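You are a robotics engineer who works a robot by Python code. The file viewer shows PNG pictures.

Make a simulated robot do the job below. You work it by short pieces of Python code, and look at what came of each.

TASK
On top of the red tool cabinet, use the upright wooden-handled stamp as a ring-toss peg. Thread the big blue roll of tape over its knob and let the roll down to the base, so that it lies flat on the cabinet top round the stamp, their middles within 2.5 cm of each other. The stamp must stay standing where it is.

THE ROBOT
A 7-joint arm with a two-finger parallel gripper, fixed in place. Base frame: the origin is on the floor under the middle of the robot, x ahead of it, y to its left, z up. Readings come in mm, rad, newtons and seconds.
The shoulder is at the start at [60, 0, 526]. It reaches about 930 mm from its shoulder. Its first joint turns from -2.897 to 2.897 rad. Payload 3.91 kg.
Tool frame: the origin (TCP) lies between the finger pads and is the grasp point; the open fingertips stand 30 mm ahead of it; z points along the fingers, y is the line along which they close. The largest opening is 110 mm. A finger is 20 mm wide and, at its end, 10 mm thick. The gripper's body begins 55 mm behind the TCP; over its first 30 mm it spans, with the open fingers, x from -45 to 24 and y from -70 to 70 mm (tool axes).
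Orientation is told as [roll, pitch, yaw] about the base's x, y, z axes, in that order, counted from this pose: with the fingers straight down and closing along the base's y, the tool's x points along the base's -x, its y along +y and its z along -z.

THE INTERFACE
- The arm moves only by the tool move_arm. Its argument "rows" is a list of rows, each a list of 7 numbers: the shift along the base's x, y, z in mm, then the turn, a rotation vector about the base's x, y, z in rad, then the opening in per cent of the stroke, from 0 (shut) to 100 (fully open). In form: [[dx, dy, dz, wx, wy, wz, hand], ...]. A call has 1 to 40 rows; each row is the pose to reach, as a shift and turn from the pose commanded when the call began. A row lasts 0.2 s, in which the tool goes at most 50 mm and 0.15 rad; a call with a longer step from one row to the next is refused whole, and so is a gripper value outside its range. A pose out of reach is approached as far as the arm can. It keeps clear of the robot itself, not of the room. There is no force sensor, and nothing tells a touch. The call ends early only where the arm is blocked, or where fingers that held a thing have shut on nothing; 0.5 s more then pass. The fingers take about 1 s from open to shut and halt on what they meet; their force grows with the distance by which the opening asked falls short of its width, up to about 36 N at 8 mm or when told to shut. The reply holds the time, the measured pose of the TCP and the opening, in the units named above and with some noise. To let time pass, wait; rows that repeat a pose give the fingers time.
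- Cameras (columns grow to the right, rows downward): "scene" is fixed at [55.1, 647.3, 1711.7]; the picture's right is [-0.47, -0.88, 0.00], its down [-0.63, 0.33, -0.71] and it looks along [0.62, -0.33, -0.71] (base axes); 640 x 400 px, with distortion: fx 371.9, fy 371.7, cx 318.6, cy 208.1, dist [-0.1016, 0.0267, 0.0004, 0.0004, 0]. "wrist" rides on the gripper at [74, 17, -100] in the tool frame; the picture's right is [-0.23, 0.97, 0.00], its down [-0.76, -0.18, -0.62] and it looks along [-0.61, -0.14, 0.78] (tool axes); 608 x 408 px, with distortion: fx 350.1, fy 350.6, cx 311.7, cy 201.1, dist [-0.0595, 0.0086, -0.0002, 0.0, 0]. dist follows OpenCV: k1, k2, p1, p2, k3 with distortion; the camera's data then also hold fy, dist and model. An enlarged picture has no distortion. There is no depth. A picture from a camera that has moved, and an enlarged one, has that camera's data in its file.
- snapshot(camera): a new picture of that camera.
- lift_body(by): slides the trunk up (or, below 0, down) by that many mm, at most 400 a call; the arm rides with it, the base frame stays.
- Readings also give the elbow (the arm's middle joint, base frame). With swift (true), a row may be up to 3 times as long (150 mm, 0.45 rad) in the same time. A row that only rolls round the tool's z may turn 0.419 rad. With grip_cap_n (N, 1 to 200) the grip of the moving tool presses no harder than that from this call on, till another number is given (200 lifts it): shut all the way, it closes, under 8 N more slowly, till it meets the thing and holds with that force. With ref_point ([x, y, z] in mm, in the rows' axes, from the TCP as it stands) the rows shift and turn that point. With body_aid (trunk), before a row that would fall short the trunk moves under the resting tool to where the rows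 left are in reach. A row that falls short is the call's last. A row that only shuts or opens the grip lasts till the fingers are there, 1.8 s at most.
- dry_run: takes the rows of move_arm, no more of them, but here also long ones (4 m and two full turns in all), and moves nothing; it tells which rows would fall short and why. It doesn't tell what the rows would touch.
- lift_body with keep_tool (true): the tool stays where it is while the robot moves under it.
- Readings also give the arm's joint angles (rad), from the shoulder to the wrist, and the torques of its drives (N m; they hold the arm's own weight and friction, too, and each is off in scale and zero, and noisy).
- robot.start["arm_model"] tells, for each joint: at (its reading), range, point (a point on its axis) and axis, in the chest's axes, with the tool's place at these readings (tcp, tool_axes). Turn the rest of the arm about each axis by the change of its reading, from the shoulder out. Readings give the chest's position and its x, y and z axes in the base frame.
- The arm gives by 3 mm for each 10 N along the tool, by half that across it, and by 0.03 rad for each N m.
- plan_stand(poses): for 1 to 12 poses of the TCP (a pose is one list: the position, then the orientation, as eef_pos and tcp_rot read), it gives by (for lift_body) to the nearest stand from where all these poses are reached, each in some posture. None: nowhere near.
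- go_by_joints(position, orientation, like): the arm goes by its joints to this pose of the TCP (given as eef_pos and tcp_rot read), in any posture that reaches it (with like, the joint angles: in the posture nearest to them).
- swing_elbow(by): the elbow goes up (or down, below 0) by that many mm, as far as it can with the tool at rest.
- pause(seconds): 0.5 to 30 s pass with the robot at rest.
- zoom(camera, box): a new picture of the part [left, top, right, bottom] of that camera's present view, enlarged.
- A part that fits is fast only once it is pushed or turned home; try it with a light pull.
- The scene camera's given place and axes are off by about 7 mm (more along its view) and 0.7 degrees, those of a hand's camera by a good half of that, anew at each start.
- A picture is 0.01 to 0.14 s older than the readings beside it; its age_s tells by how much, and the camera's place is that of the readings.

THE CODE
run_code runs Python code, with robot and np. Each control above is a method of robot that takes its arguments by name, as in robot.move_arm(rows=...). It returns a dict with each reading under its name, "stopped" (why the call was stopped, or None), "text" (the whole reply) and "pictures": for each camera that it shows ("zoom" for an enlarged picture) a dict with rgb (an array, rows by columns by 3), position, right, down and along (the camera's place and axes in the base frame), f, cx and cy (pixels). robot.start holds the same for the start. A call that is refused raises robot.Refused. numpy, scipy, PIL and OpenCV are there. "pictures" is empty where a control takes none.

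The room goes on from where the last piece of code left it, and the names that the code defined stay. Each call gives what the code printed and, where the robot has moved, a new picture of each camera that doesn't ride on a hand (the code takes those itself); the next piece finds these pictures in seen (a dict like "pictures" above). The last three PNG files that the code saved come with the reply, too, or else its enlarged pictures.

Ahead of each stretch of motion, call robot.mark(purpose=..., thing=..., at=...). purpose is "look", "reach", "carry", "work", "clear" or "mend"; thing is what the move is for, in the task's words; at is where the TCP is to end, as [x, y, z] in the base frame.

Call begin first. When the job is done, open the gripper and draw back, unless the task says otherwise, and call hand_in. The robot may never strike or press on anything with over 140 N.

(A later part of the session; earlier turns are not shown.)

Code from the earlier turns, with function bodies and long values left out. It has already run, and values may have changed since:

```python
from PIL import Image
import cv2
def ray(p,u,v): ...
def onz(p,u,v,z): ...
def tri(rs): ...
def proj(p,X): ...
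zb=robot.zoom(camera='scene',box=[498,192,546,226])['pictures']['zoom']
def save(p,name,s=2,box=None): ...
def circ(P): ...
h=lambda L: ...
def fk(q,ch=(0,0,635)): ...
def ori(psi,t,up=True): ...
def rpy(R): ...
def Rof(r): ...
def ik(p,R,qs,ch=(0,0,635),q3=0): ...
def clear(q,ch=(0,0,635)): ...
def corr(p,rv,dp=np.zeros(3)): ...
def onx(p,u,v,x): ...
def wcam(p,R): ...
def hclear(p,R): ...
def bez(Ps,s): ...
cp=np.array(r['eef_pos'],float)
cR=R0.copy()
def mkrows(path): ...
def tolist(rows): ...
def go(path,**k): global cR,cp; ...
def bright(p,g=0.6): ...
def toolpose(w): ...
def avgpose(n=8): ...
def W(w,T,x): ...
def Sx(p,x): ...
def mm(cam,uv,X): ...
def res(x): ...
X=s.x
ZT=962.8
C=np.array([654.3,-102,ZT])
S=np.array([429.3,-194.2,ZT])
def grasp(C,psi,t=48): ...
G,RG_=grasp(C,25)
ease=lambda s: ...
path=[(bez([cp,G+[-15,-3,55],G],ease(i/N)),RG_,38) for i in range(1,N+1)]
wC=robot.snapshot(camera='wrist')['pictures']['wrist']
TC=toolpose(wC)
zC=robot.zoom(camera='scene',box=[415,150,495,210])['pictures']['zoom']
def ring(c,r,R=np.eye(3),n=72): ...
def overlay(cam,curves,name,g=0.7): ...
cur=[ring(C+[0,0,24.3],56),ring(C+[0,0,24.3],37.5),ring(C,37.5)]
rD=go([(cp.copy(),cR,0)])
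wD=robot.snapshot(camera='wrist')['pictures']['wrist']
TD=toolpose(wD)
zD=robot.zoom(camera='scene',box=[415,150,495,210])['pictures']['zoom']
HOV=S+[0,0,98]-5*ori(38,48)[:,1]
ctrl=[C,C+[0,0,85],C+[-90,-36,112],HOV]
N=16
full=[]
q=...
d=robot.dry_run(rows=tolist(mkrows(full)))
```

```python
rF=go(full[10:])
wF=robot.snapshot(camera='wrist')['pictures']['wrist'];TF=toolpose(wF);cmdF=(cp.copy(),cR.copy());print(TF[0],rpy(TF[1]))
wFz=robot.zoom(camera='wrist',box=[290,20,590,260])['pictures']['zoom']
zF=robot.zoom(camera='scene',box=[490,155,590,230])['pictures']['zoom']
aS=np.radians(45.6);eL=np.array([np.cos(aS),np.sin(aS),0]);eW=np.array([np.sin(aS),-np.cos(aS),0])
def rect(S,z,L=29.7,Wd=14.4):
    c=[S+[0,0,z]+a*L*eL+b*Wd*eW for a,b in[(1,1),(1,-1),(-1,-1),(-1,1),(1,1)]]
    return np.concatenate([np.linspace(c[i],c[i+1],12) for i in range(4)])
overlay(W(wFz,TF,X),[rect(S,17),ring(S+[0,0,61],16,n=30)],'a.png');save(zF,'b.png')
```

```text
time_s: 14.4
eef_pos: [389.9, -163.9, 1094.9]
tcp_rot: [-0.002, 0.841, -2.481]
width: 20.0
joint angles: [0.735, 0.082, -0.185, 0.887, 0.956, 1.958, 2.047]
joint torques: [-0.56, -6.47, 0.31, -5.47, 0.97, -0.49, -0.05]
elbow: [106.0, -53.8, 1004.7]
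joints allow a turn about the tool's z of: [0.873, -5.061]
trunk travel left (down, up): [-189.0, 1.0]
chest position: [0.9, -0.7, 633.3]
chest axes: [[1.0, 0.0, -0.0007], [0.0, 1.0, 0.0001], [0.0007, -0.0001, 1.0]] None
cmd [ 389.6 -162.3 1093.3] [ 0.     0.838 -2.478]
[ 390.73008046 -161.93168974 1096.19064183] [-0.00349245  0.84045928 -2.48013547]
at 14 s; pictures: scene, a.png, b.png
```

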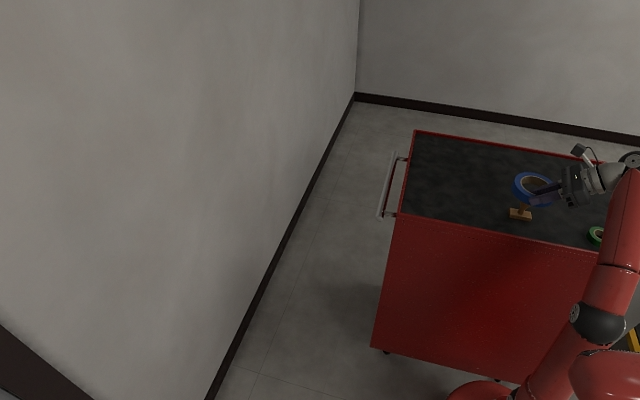

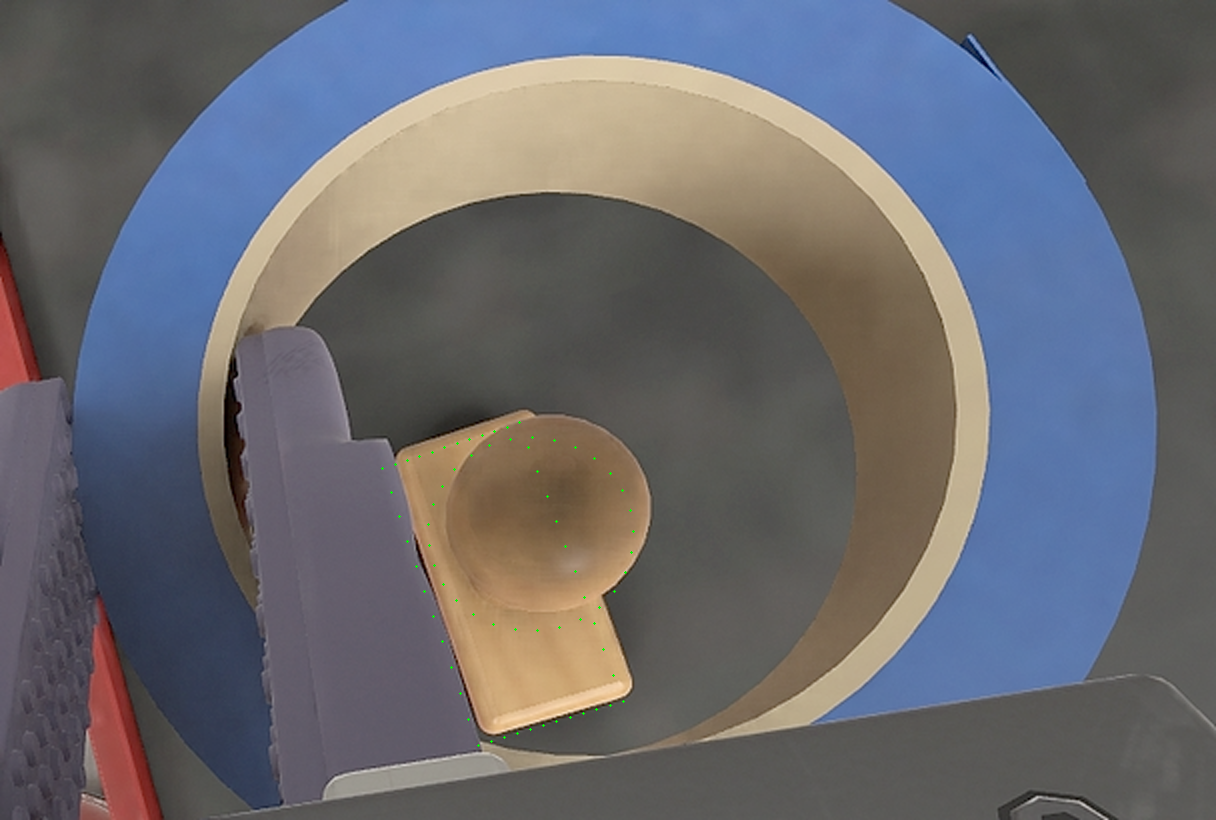

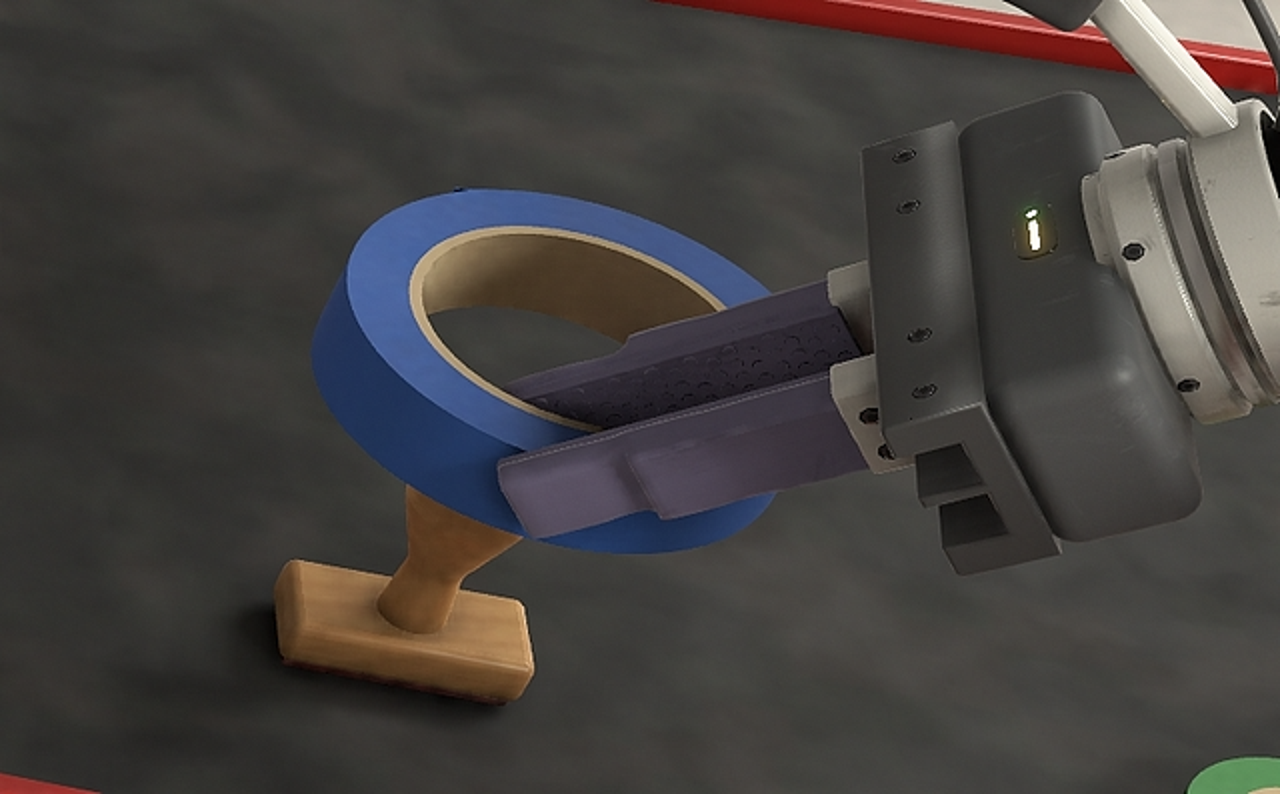

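```python
cam=W(wFz,TF,X)
itop=h([(240,325),(300,220),(420,122),(595,81),(750,115),(880,218),(945,340),(957,420),(925,570),(840,675),(750,728),(225,440),(243,530)])
ibot=h([(320,293),(420,222),(553,192),(690,222),(800,315),(856,470),(830,605),(760,695),(690,738)])
otop=h([(75,430),(130,208),(250,65),(347,0),(890,0),(1085,183),(1156,410),(1130,590),(1087,677)])
zb_=TF[0][2]-32.5
for dz in(-2,0,2):
    print(dz,circ([onz(cam,u,v,zb_+dz+24.3) for u,v in itop]),circ([onz(cam,u,v,zb_+dz) for u,v in ibot]),circ([onz(cam,u,v,zb_+dz+24.3) for u,v in otop]))
cs=[onz(cam,u,v,ZT+15) for u,v in h([(393,453),(532,407),(636,693),(485,738)])]
print(np.round(cs,1),[np.linalg.norm(cs[i]-cs[i-1]).round(1) for i in range(4)],np.mean(cs,0))
d_=cs[0]+cs[1]-cs[2]-cs[3];print(np.degrees(np.arctan2(d_[1],d_[0])))
kn=h([(447,512),(476,443),(550,414),(622,441),(651,512),(620,583),(548,611),(475,582)])
print('knob',circ([onz(cam,u,v,ZT+62) for u,v in kn]))
print(tri([ray(cam,549/2,512.5/2),ray(Sx(zb,X),370,117)]))
# scene check of the roll
so=h([(347,280),(385,215),(480,190),(600,203),(700,243),(770,291),(372,350),(440,410),(520,447)])
si=h([(421,293),(450,252),(520,235),(620,252),(700,292),(450,355),(520,405),(590,426)])
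print('scene roll',circ([onz(Sx(zF,X),u,v,zb_+24.3) for u,v in so]),circ([onz(Sx(zF,X),u,v,zb_+24.3) for u,v in si]))
print(HOV)
```

```text
-2 (array([ 427.61611519, -190.83266454]), np.float64(38.397144692127874), np.float64(0.2609971714467507)) (array([ 427.24978472, -190.71031396]), np.float64(38.53114354226276), np.float64(0.22745402897669068)) (array([ 428.43775475, -190.50292775]), np.float64(56.3907199671247), np.float64(0.13936247006041944))
0 (array([ 426.86788953, -190.83219508]), np.float64(37.78827298770751), np.float64(0.2568584836901024)) (array([ 426.62729928, -190.71154707]), np.float64(38.01884840350261), np.float64(0.2244298884341549)) (array([ 427.67650018, -190.507687  ]), np.float64(55.496520305792174), np.float64(0.13715256967959366))
2 (array([ 426.11966387, -190.83172563]), np.float64(37.17940128329174), np.float64(0.25271979593346533)) (array([ 426.00481385, -190.71278017]), np.float64(37.50655326474059), np.float64(0.2214057478916339)) (array([ 426.9152456 , -190.51244625]), np.float64(54.60232064445879), np.float64(0.13494266929874776))
[[ 444.1 -163.2  977.8]
 [ 465.1 -183.8  977.8]
 [ 421.8 -227.2  977.8]
 [ 400.3 -206.1  977.8]] [np.float64(61.4), np.float64(29.4), np.float64(61.3), np.float64(30.1)] [ 432.81012718 -195.05167135  977.8       ]
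44.73907034352555
knob (array([ 433.54053802, -195.13108022]), np.float64(16.101056617648972), np.float64(0.21875266112077227))
(array([ 432.03453769, -195.98262673, 1022.49020988]), [np.float64(1.9755367637527115), np.float64(1.9755367637525996)])
scene roll (array([ 424.77843464, -191.69465468]), np.float64(56.81998716876937), np.float64(0.552217993195425)) (array([ 423.67091225, -191.42197886]), np.float64(39.04505015757679), np.float64(0.3794140207659381))
[ 426.22169262 -190.25994623 1060.8       ]
at 14 s; pictures: none, as the robot has not moved
```

```python
S2=np.array([432.7,-194.7,ZT])
MID=S2+[0,0,25]-1.8*eW
N=9;path=[]
for i in range(1,N+1):
    s_=0.5*(ease(i/N)+i/N);c=bez([HOV,S2+[0,0,85]-3*eW,S2+[0,0,55]-4*eW,MID],s_);p,R=grasp(c,38+4*s_);path.append((p,R,0))
d=robot.dry_run(rows=tolist(mkrows(path)));print(d['text'])
if 'every row' in d['text']:
    robot.mark(purpose='carry',thing='big blue roll of tape',at=grasp(S2-1.5*eW,42)[0].round(1).tolist())
    rG=go(path)
    wGz=robot.zoom(camera='wrist',box=[290,20,590,260])['pictures']['zoom'];TG=toolpose(wGz);print(TG[0],rpy(TG[1]))
    zG=robot.zoom(camera='scene',box=[485,175,575,240])['pictures']['zoom']
    save(bright(wGz,.7),'a.png');save(zG,'b.png')
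```

```text
every row is in reach
time_s: 16.6
eef_pos: [392.9, -170.4, 1021.7]
tcp_rot: [-0.01, 0.839, -2.416]
width: 20.0
joint angles: [0.712, -0.009, -0.178, 1.244, 0.876, 1.833, 1.796]
joint torques: [-0.43, -5.73, 0.16, -6.1, 1.19, -0.41, -0.14]
elbow: [83.2, -26.8, 1007.1]
joints allow a turn about the tool's z of: [1.222, -4.712]
trunk travel left (down, up): [-189.0, 1.0]
chest position: [0.8, -0.6, 633.3]
chest axes: [[1.0, 0.0, -0.0007], [0.0, 1.0, 0.0], [0.0007, 0.0, 1.0]] None
cmd [ 393.  -168.1 1020.3] [ 0.     0.838 -2.409]
[ 392.48928766 -167.87908339 1021.50472625] [-0.01274016  0.83664848 -2.41801129]
at 17 s; pictures: scene, a.png, b.png
```

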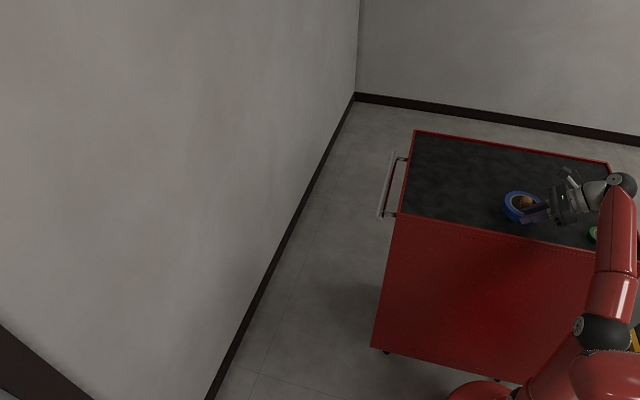

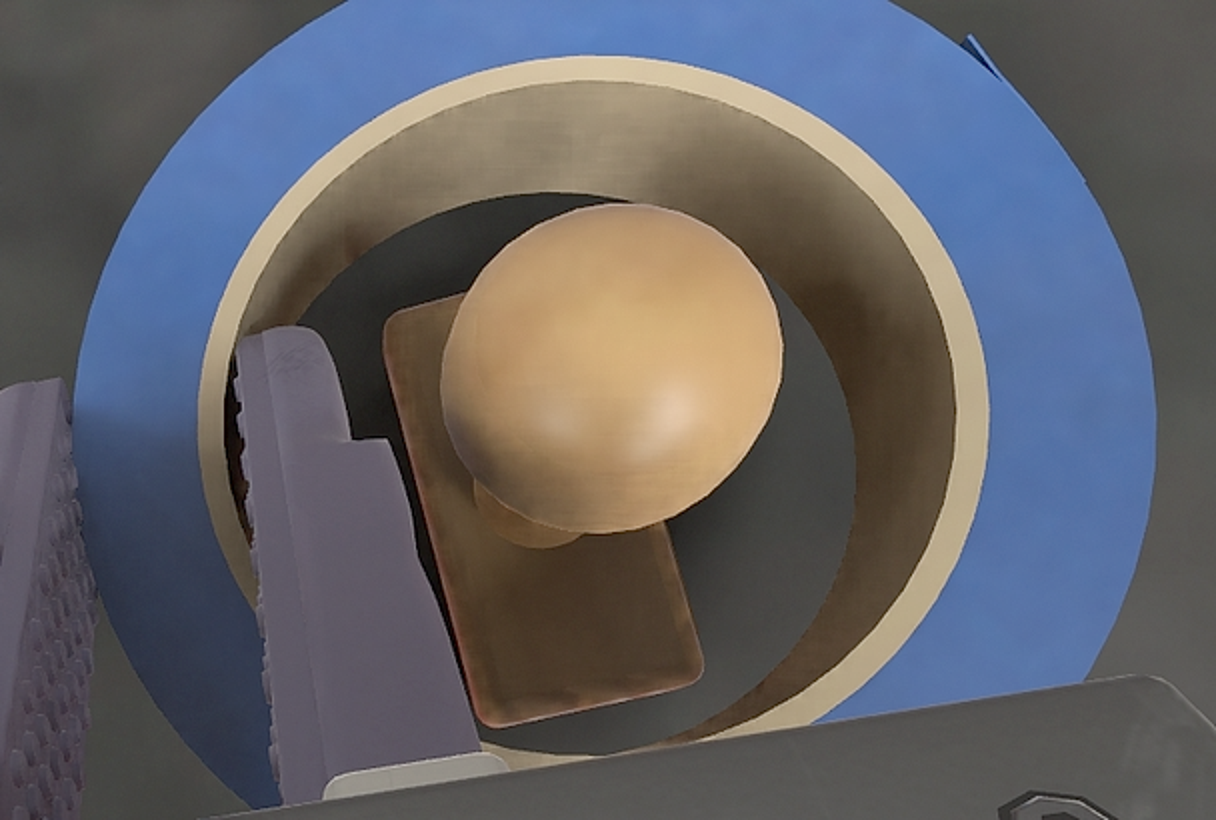

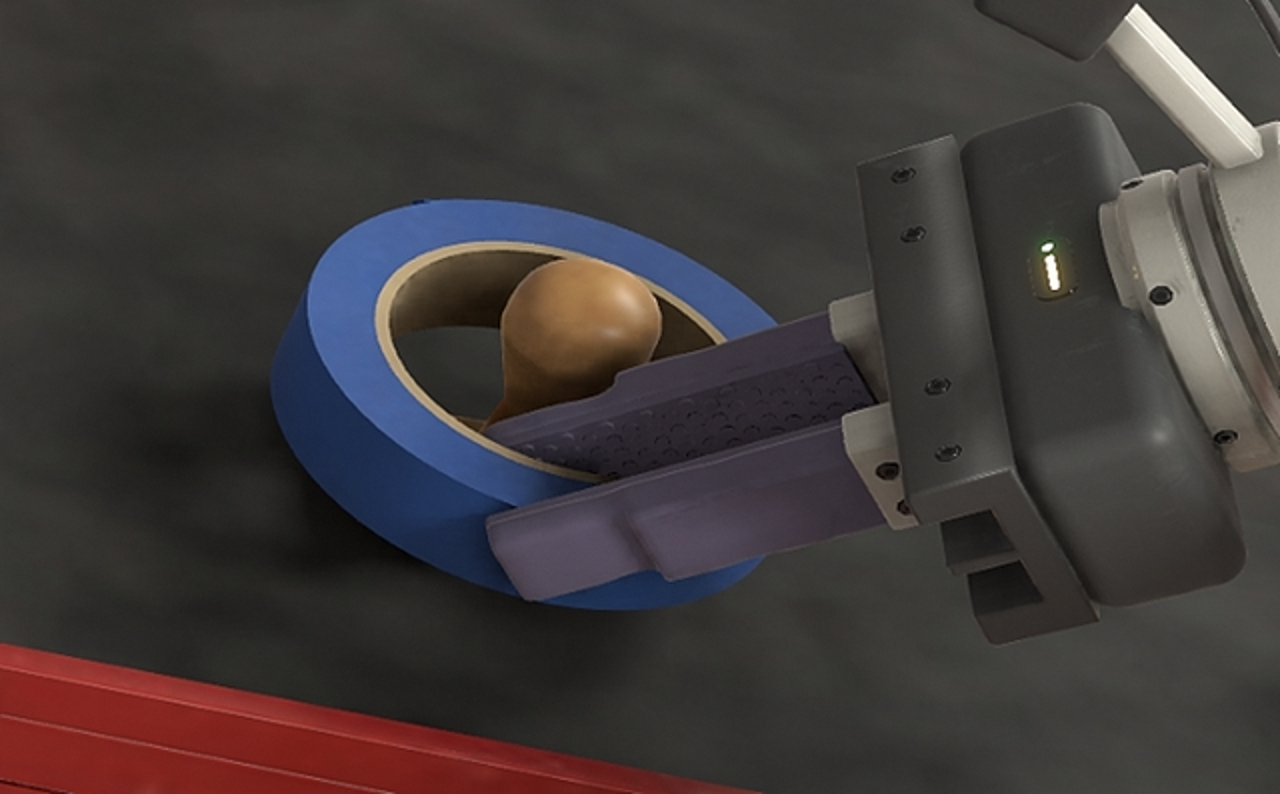

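```python
cam=W(wGz,TG,X);zb_=TG[0][2]-32.5
rc,rr,_=circ([onz(cam,u,v,zb_) for u,v in ibot]);print(rc,rr)
for hz in(13,15,17):
    cs=np.array([onz(cam,u,v,ZT+hz) for u,v in h([(377,317),(708,679),(483,733)])])
    ctr=(cs[0]+cs[1])/2;print(hz,ctr.round(1),np.linalg.norm(cs[0]-cs[2]).round(1),np.linalg.norm(cs[1]-cs[2]).round(1),'off L,W',((ctr[:2]-rc)@eL[:2]).round(1),((ctr[:2]-rc)@eW[:2]).round(1),np.linalg.norm(cs[:,:2]-rc,axis=1).round(1))
kn=h([(441,385),(480,270),(560,215),(630,204),(730,237),(783,345),(745,460),(660,523),(590,533),(490,485)])
print('knob',circ([onz(cam,u,v,ZT+62) for u,v in kn]))
print(onz(Sx(zG,X),582/2,332/2,ZT+61),onz(Sx(zb,X),370,117,ZT+61))
```

```text
[ 429.83784767 -194.02281687] 37.9322759860652
13 [ 431.6 -194.8  975.8] 62.0 30.1 off L,W 0.6 1.8 [33.9 34.3 33.5]
15 [ 431.  -194.9  977.8] 61.2 29.7 off L,W 0.2 1.4 [33.3 34.1 33.6]
17 [ 430.4 -194.9  979.8] 60.4 29.3 off L,W -0.2 1.0 [32.6 33.9 33.7]
knob (array([ 431.78447723, -195.27729123]), np.float64(16.312874993177655), np.float64(0.44052095221464327))
[ 428.91230791 -194.04231867 1023.8       ] [ 429.19202126 -194.10069158 1023.8       ]
at 17 s; pictures: none, as the robot has not moved
```

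```python
END=S2-1.6*eW+[0,0,-2.0]
robot.mark(purpose='carry',thing='big blue roll of tape',at=grasp(END,42)[0].round(1).tolist())
path=[(*grasp(MID+(END-MID)*s_,42),0) for s_ in(.15,.4,.65,.85,.96,1)]
rH=go(path)
wHz=robot.zoom(camera='wrist',box=[290,20,590,260])['pictures']['zoom'];TH=toolpose(wHz);print(TH[0],rpy(TH[1]))
zH=robot.zoom(camera='scene',box=[485,175,575,240])['pictures']['zoom']
save(bright(wHz,.7),'a.png')
Cn=S-1.3*eW
overlay(Sx(zH,X),[ring(Cn+[0,0,24.8],56),ring(Cn+[0,0,24.8],37.5),ring(Cn+[0,0,.5],56)],'b.png')
```

```text
time_s: 18.0
eef_pos: [392.2, -168.6, 993.6]
tcp_rot: [-0.008, 0.839, -2.414]
width: 20.0
joint angles: [0.707, -0.04, -0.176, 1.363, 0.853, 1.772, 1.731]
joint torques: [-0.06, -5.51, -0.2, -6.43, 1.08, -0.26, -0.05]
elbow: [73.1, -18.6, 1011.9]
joints allow a turn about the tool's z of: [1.222, -4.712]
trunk travel left (down, up): [-189.0, 1.0]
chest position: [0.8, -0.5, 633.4]
chest axes: [[1.0, 0.0, -0.0006], [0.0, 1.0, -0.0001], [0.0006, 0.0001, 1.0]] None
cmd [ 393.1 -168.2  993.3] [ 0.     0.838 -2.409]
[ 393.29303609 -169.58619564  993.53275735] [-0.00907924  0.83560696 -2.41532139]
at 18 s; pictures: scene, a.png, b.png
```

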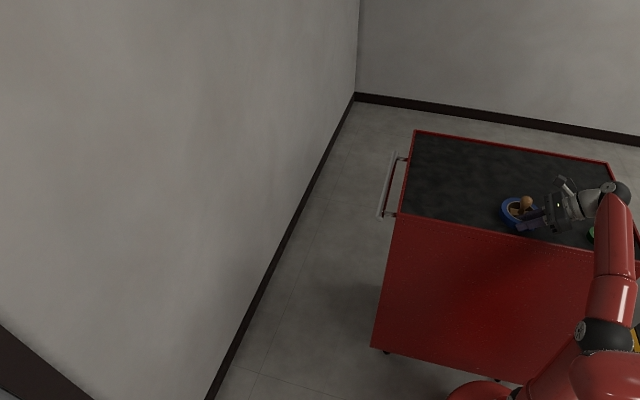

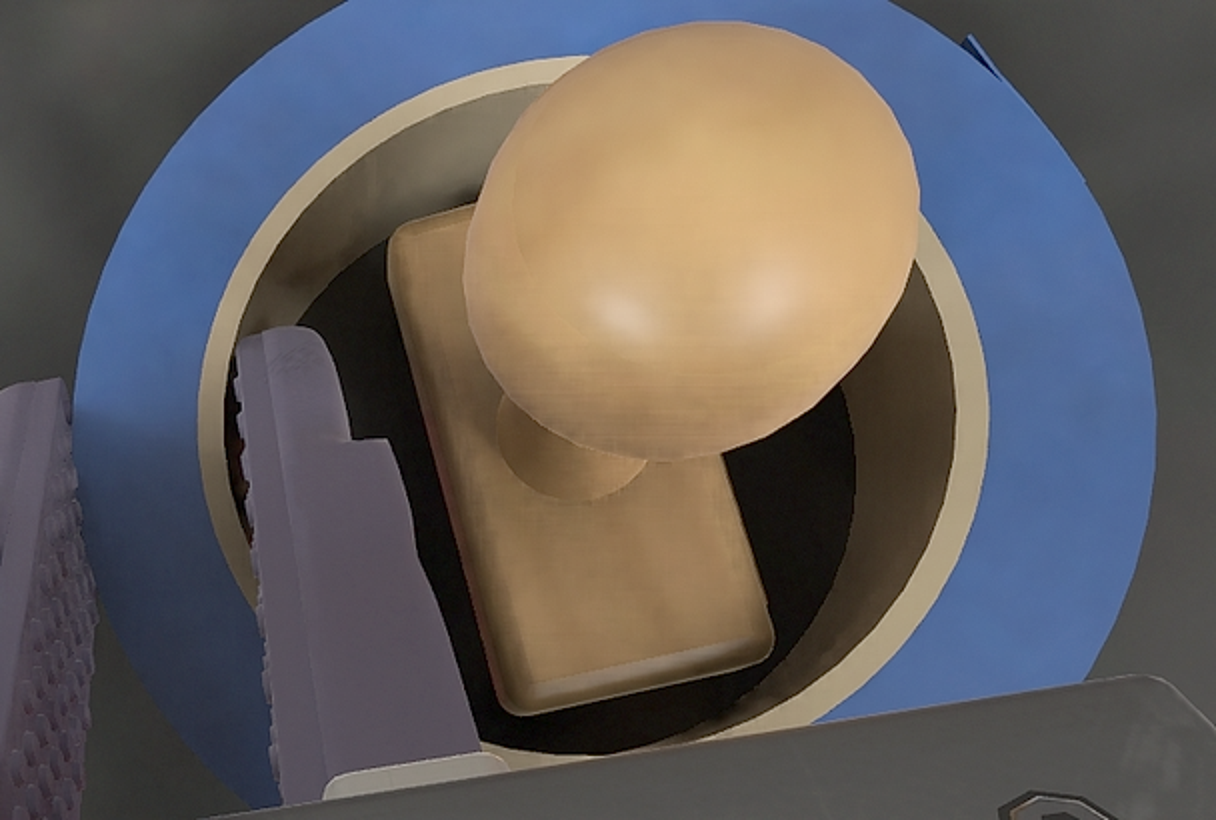

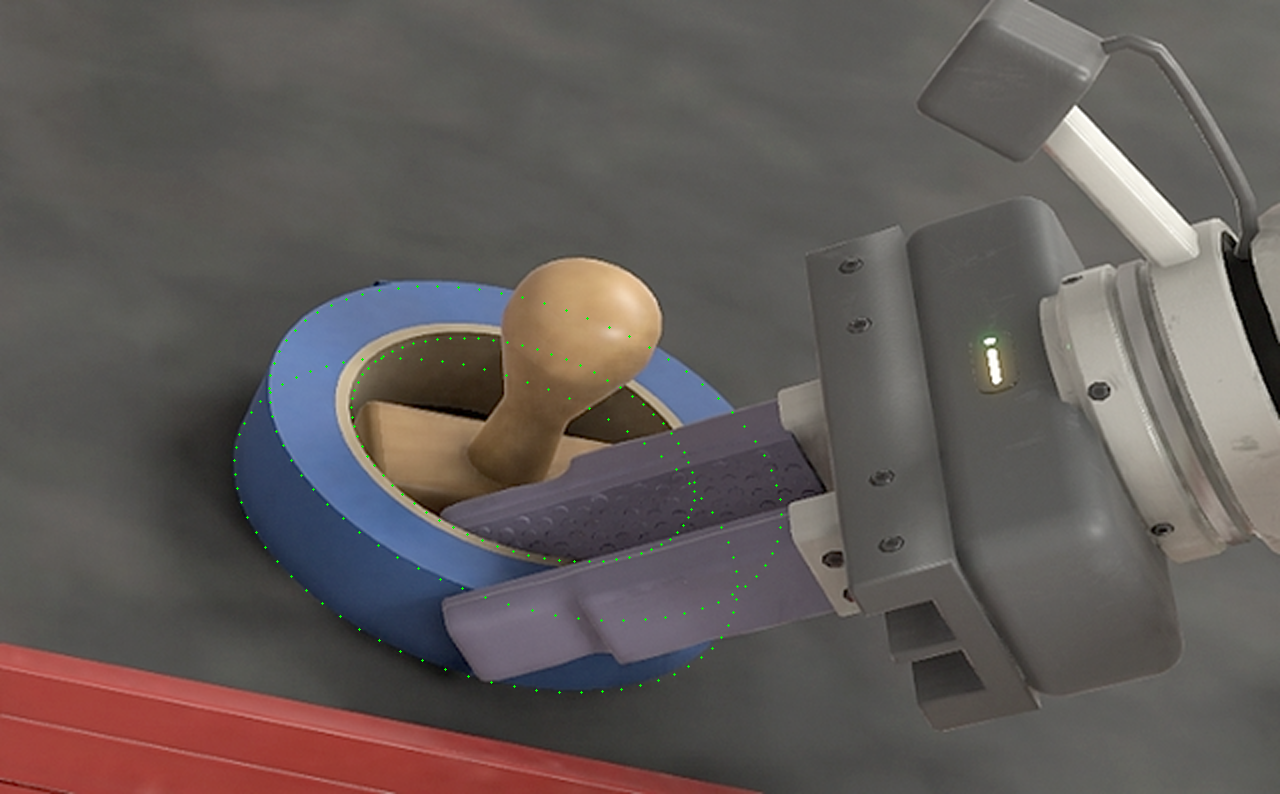

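```python
sd=np.array([np.cos(np.radians(42)),np.sin(np.radians(42)),0])
P0=cp.copy();OUT=P0-68*sd+[0,0,92]-18*eW
path=[(P0,cR,26)];N=8
for i in range(1,N+1):
    s_=0.5*(ease(i/N)+i/N)
    p=bez([P0,P0-27*sd+[0,0,32],P0-52*sd+[0,0,62],OUT],s_);path.append((p,ori(42-10*max(0,(s_-.4)/.6),48),26))
d=robot.dry_run(rows=tolist(mkrows(path)));print(d['text'])
if 'every row' in d['text']:
    robot.mark(purpose='clear',thing='big blue roll of tape',at=OUT.round(1).tolist())
    rI=go(path)
    wI=robot.snapshot(camera='wrist')['pictures']['wrist'];TI_=toolpose(wI)
    zI=robot.zoom(camera='scene',box=[485,175,575,240])['pictures']['zoom']
    zJ=robot.zoom(camera='scene',box=[370,110,640,290])['pictures']['zoom']
    save(bright(wI,.7),'a.png');overlay(Sx(zI,X),[ring(Cn+[0,0,24.8],56),ring(Cn+[0,0,24.8],37.5),ring(Cn+[0,0,.5],56)],'b.png');save(zJ,'c.png')
```

```text
every row is in reach
time_s: 20.6
eef_pos: [330.1, -202.9, 1086.0]
tcp_rot: [0.002, 0.833, -2.584]
width: 28.7
joint angles: [0.815, 0.014, -0.302, 0.998, 0.951, 2.002, 1.95]
joint torques: [-0.49, -5.41, 0.17, -4.98, 1.0, -0.4, -0.1]
elbow: [82.6, -37.6, 1008.7]
joints allow a turn about the tool's z of: [1.047, -4.887]
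trunk travel left (down, up): [-189.0, 1.0]
chest position: [0.6, -0.6, 633.3]
chest axes: [[1.0, 0.0, -0.0003], [0.0, 1.0, 0.0001], [0.0003, -0.0001, 1.0]] None
cmd [ 329.7 -201.1 1085.3] [ 0.     0.838 -2.583]
at 21 s; pictures: scene, a.png, b.png, c.png
```

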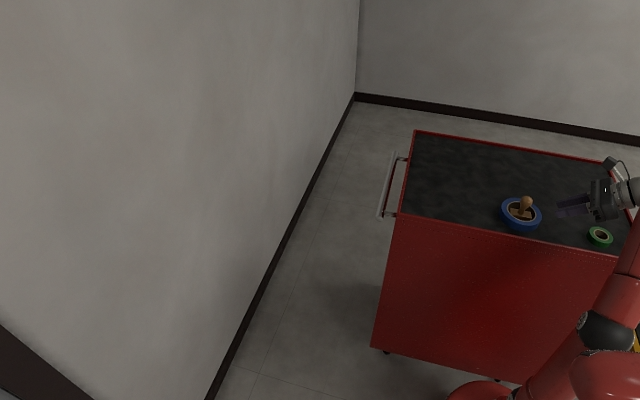

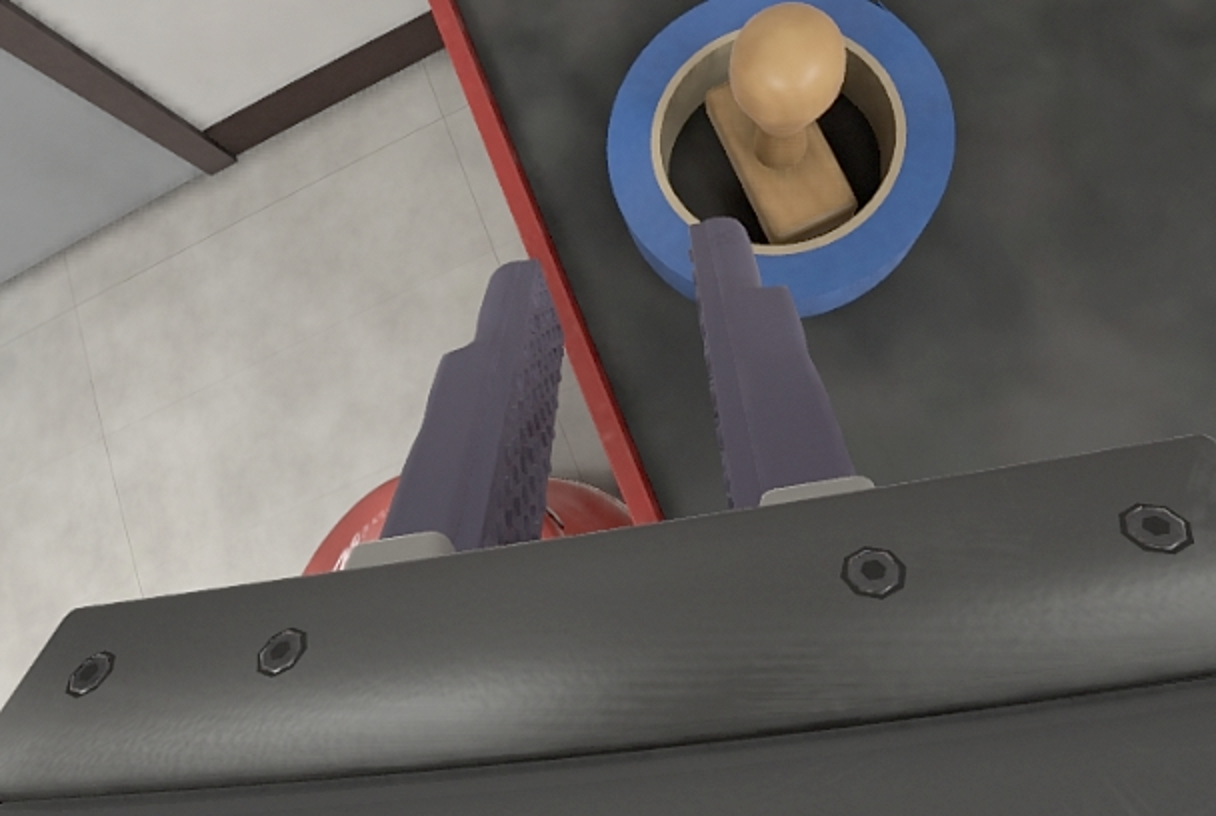

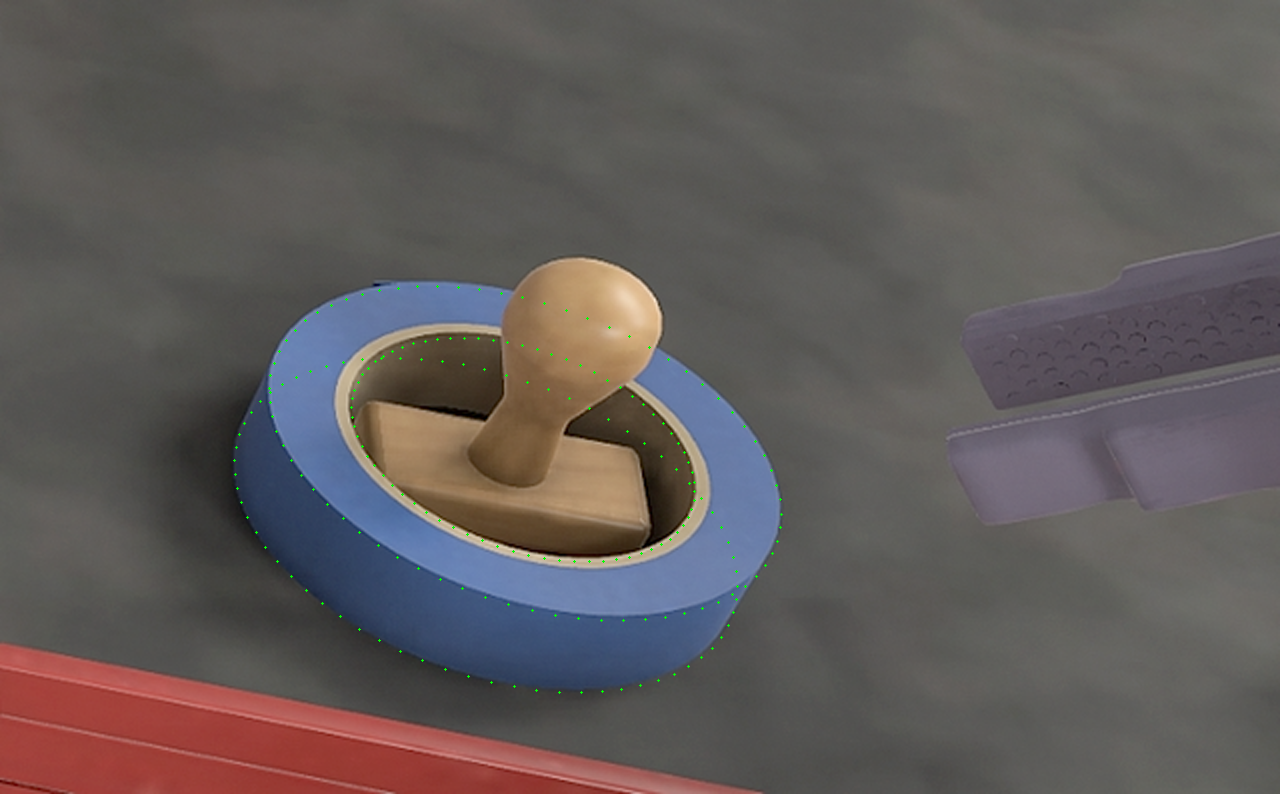

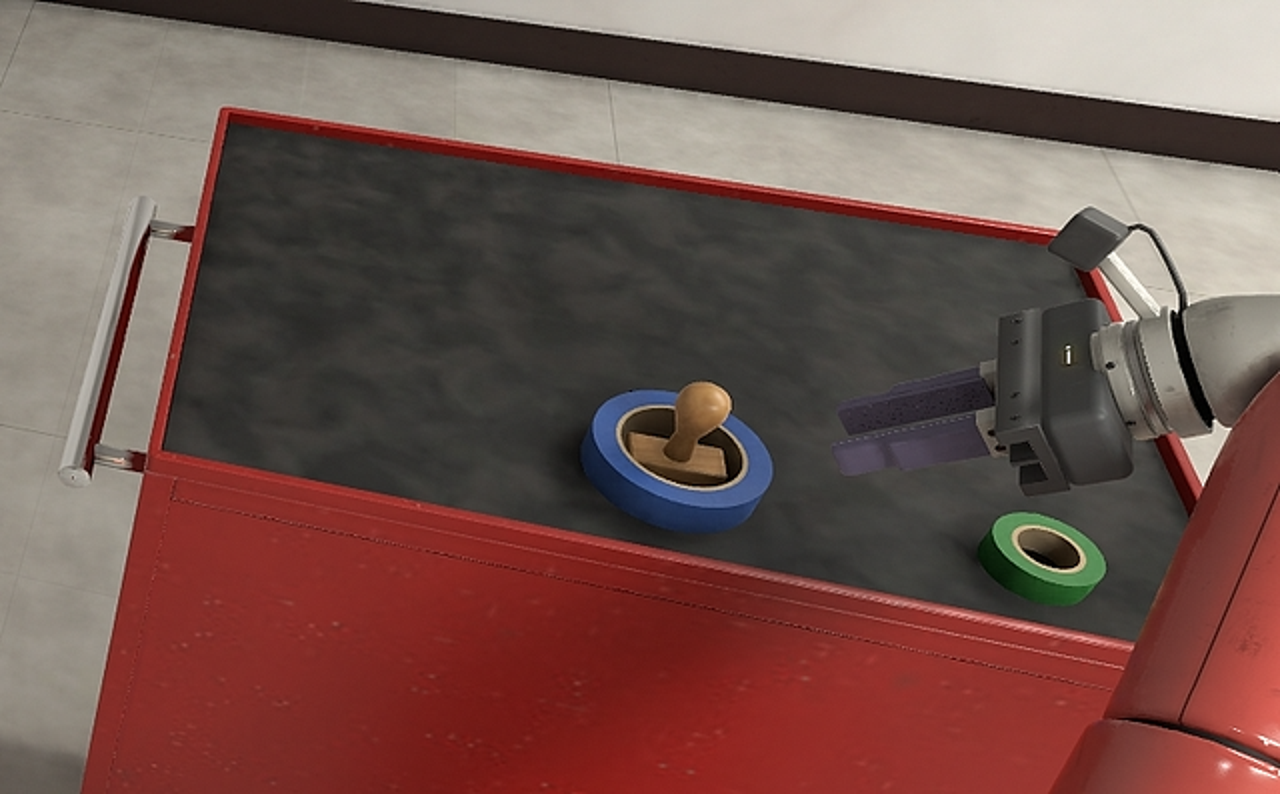

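Request:
hand_in()

```text
Handed in.
```

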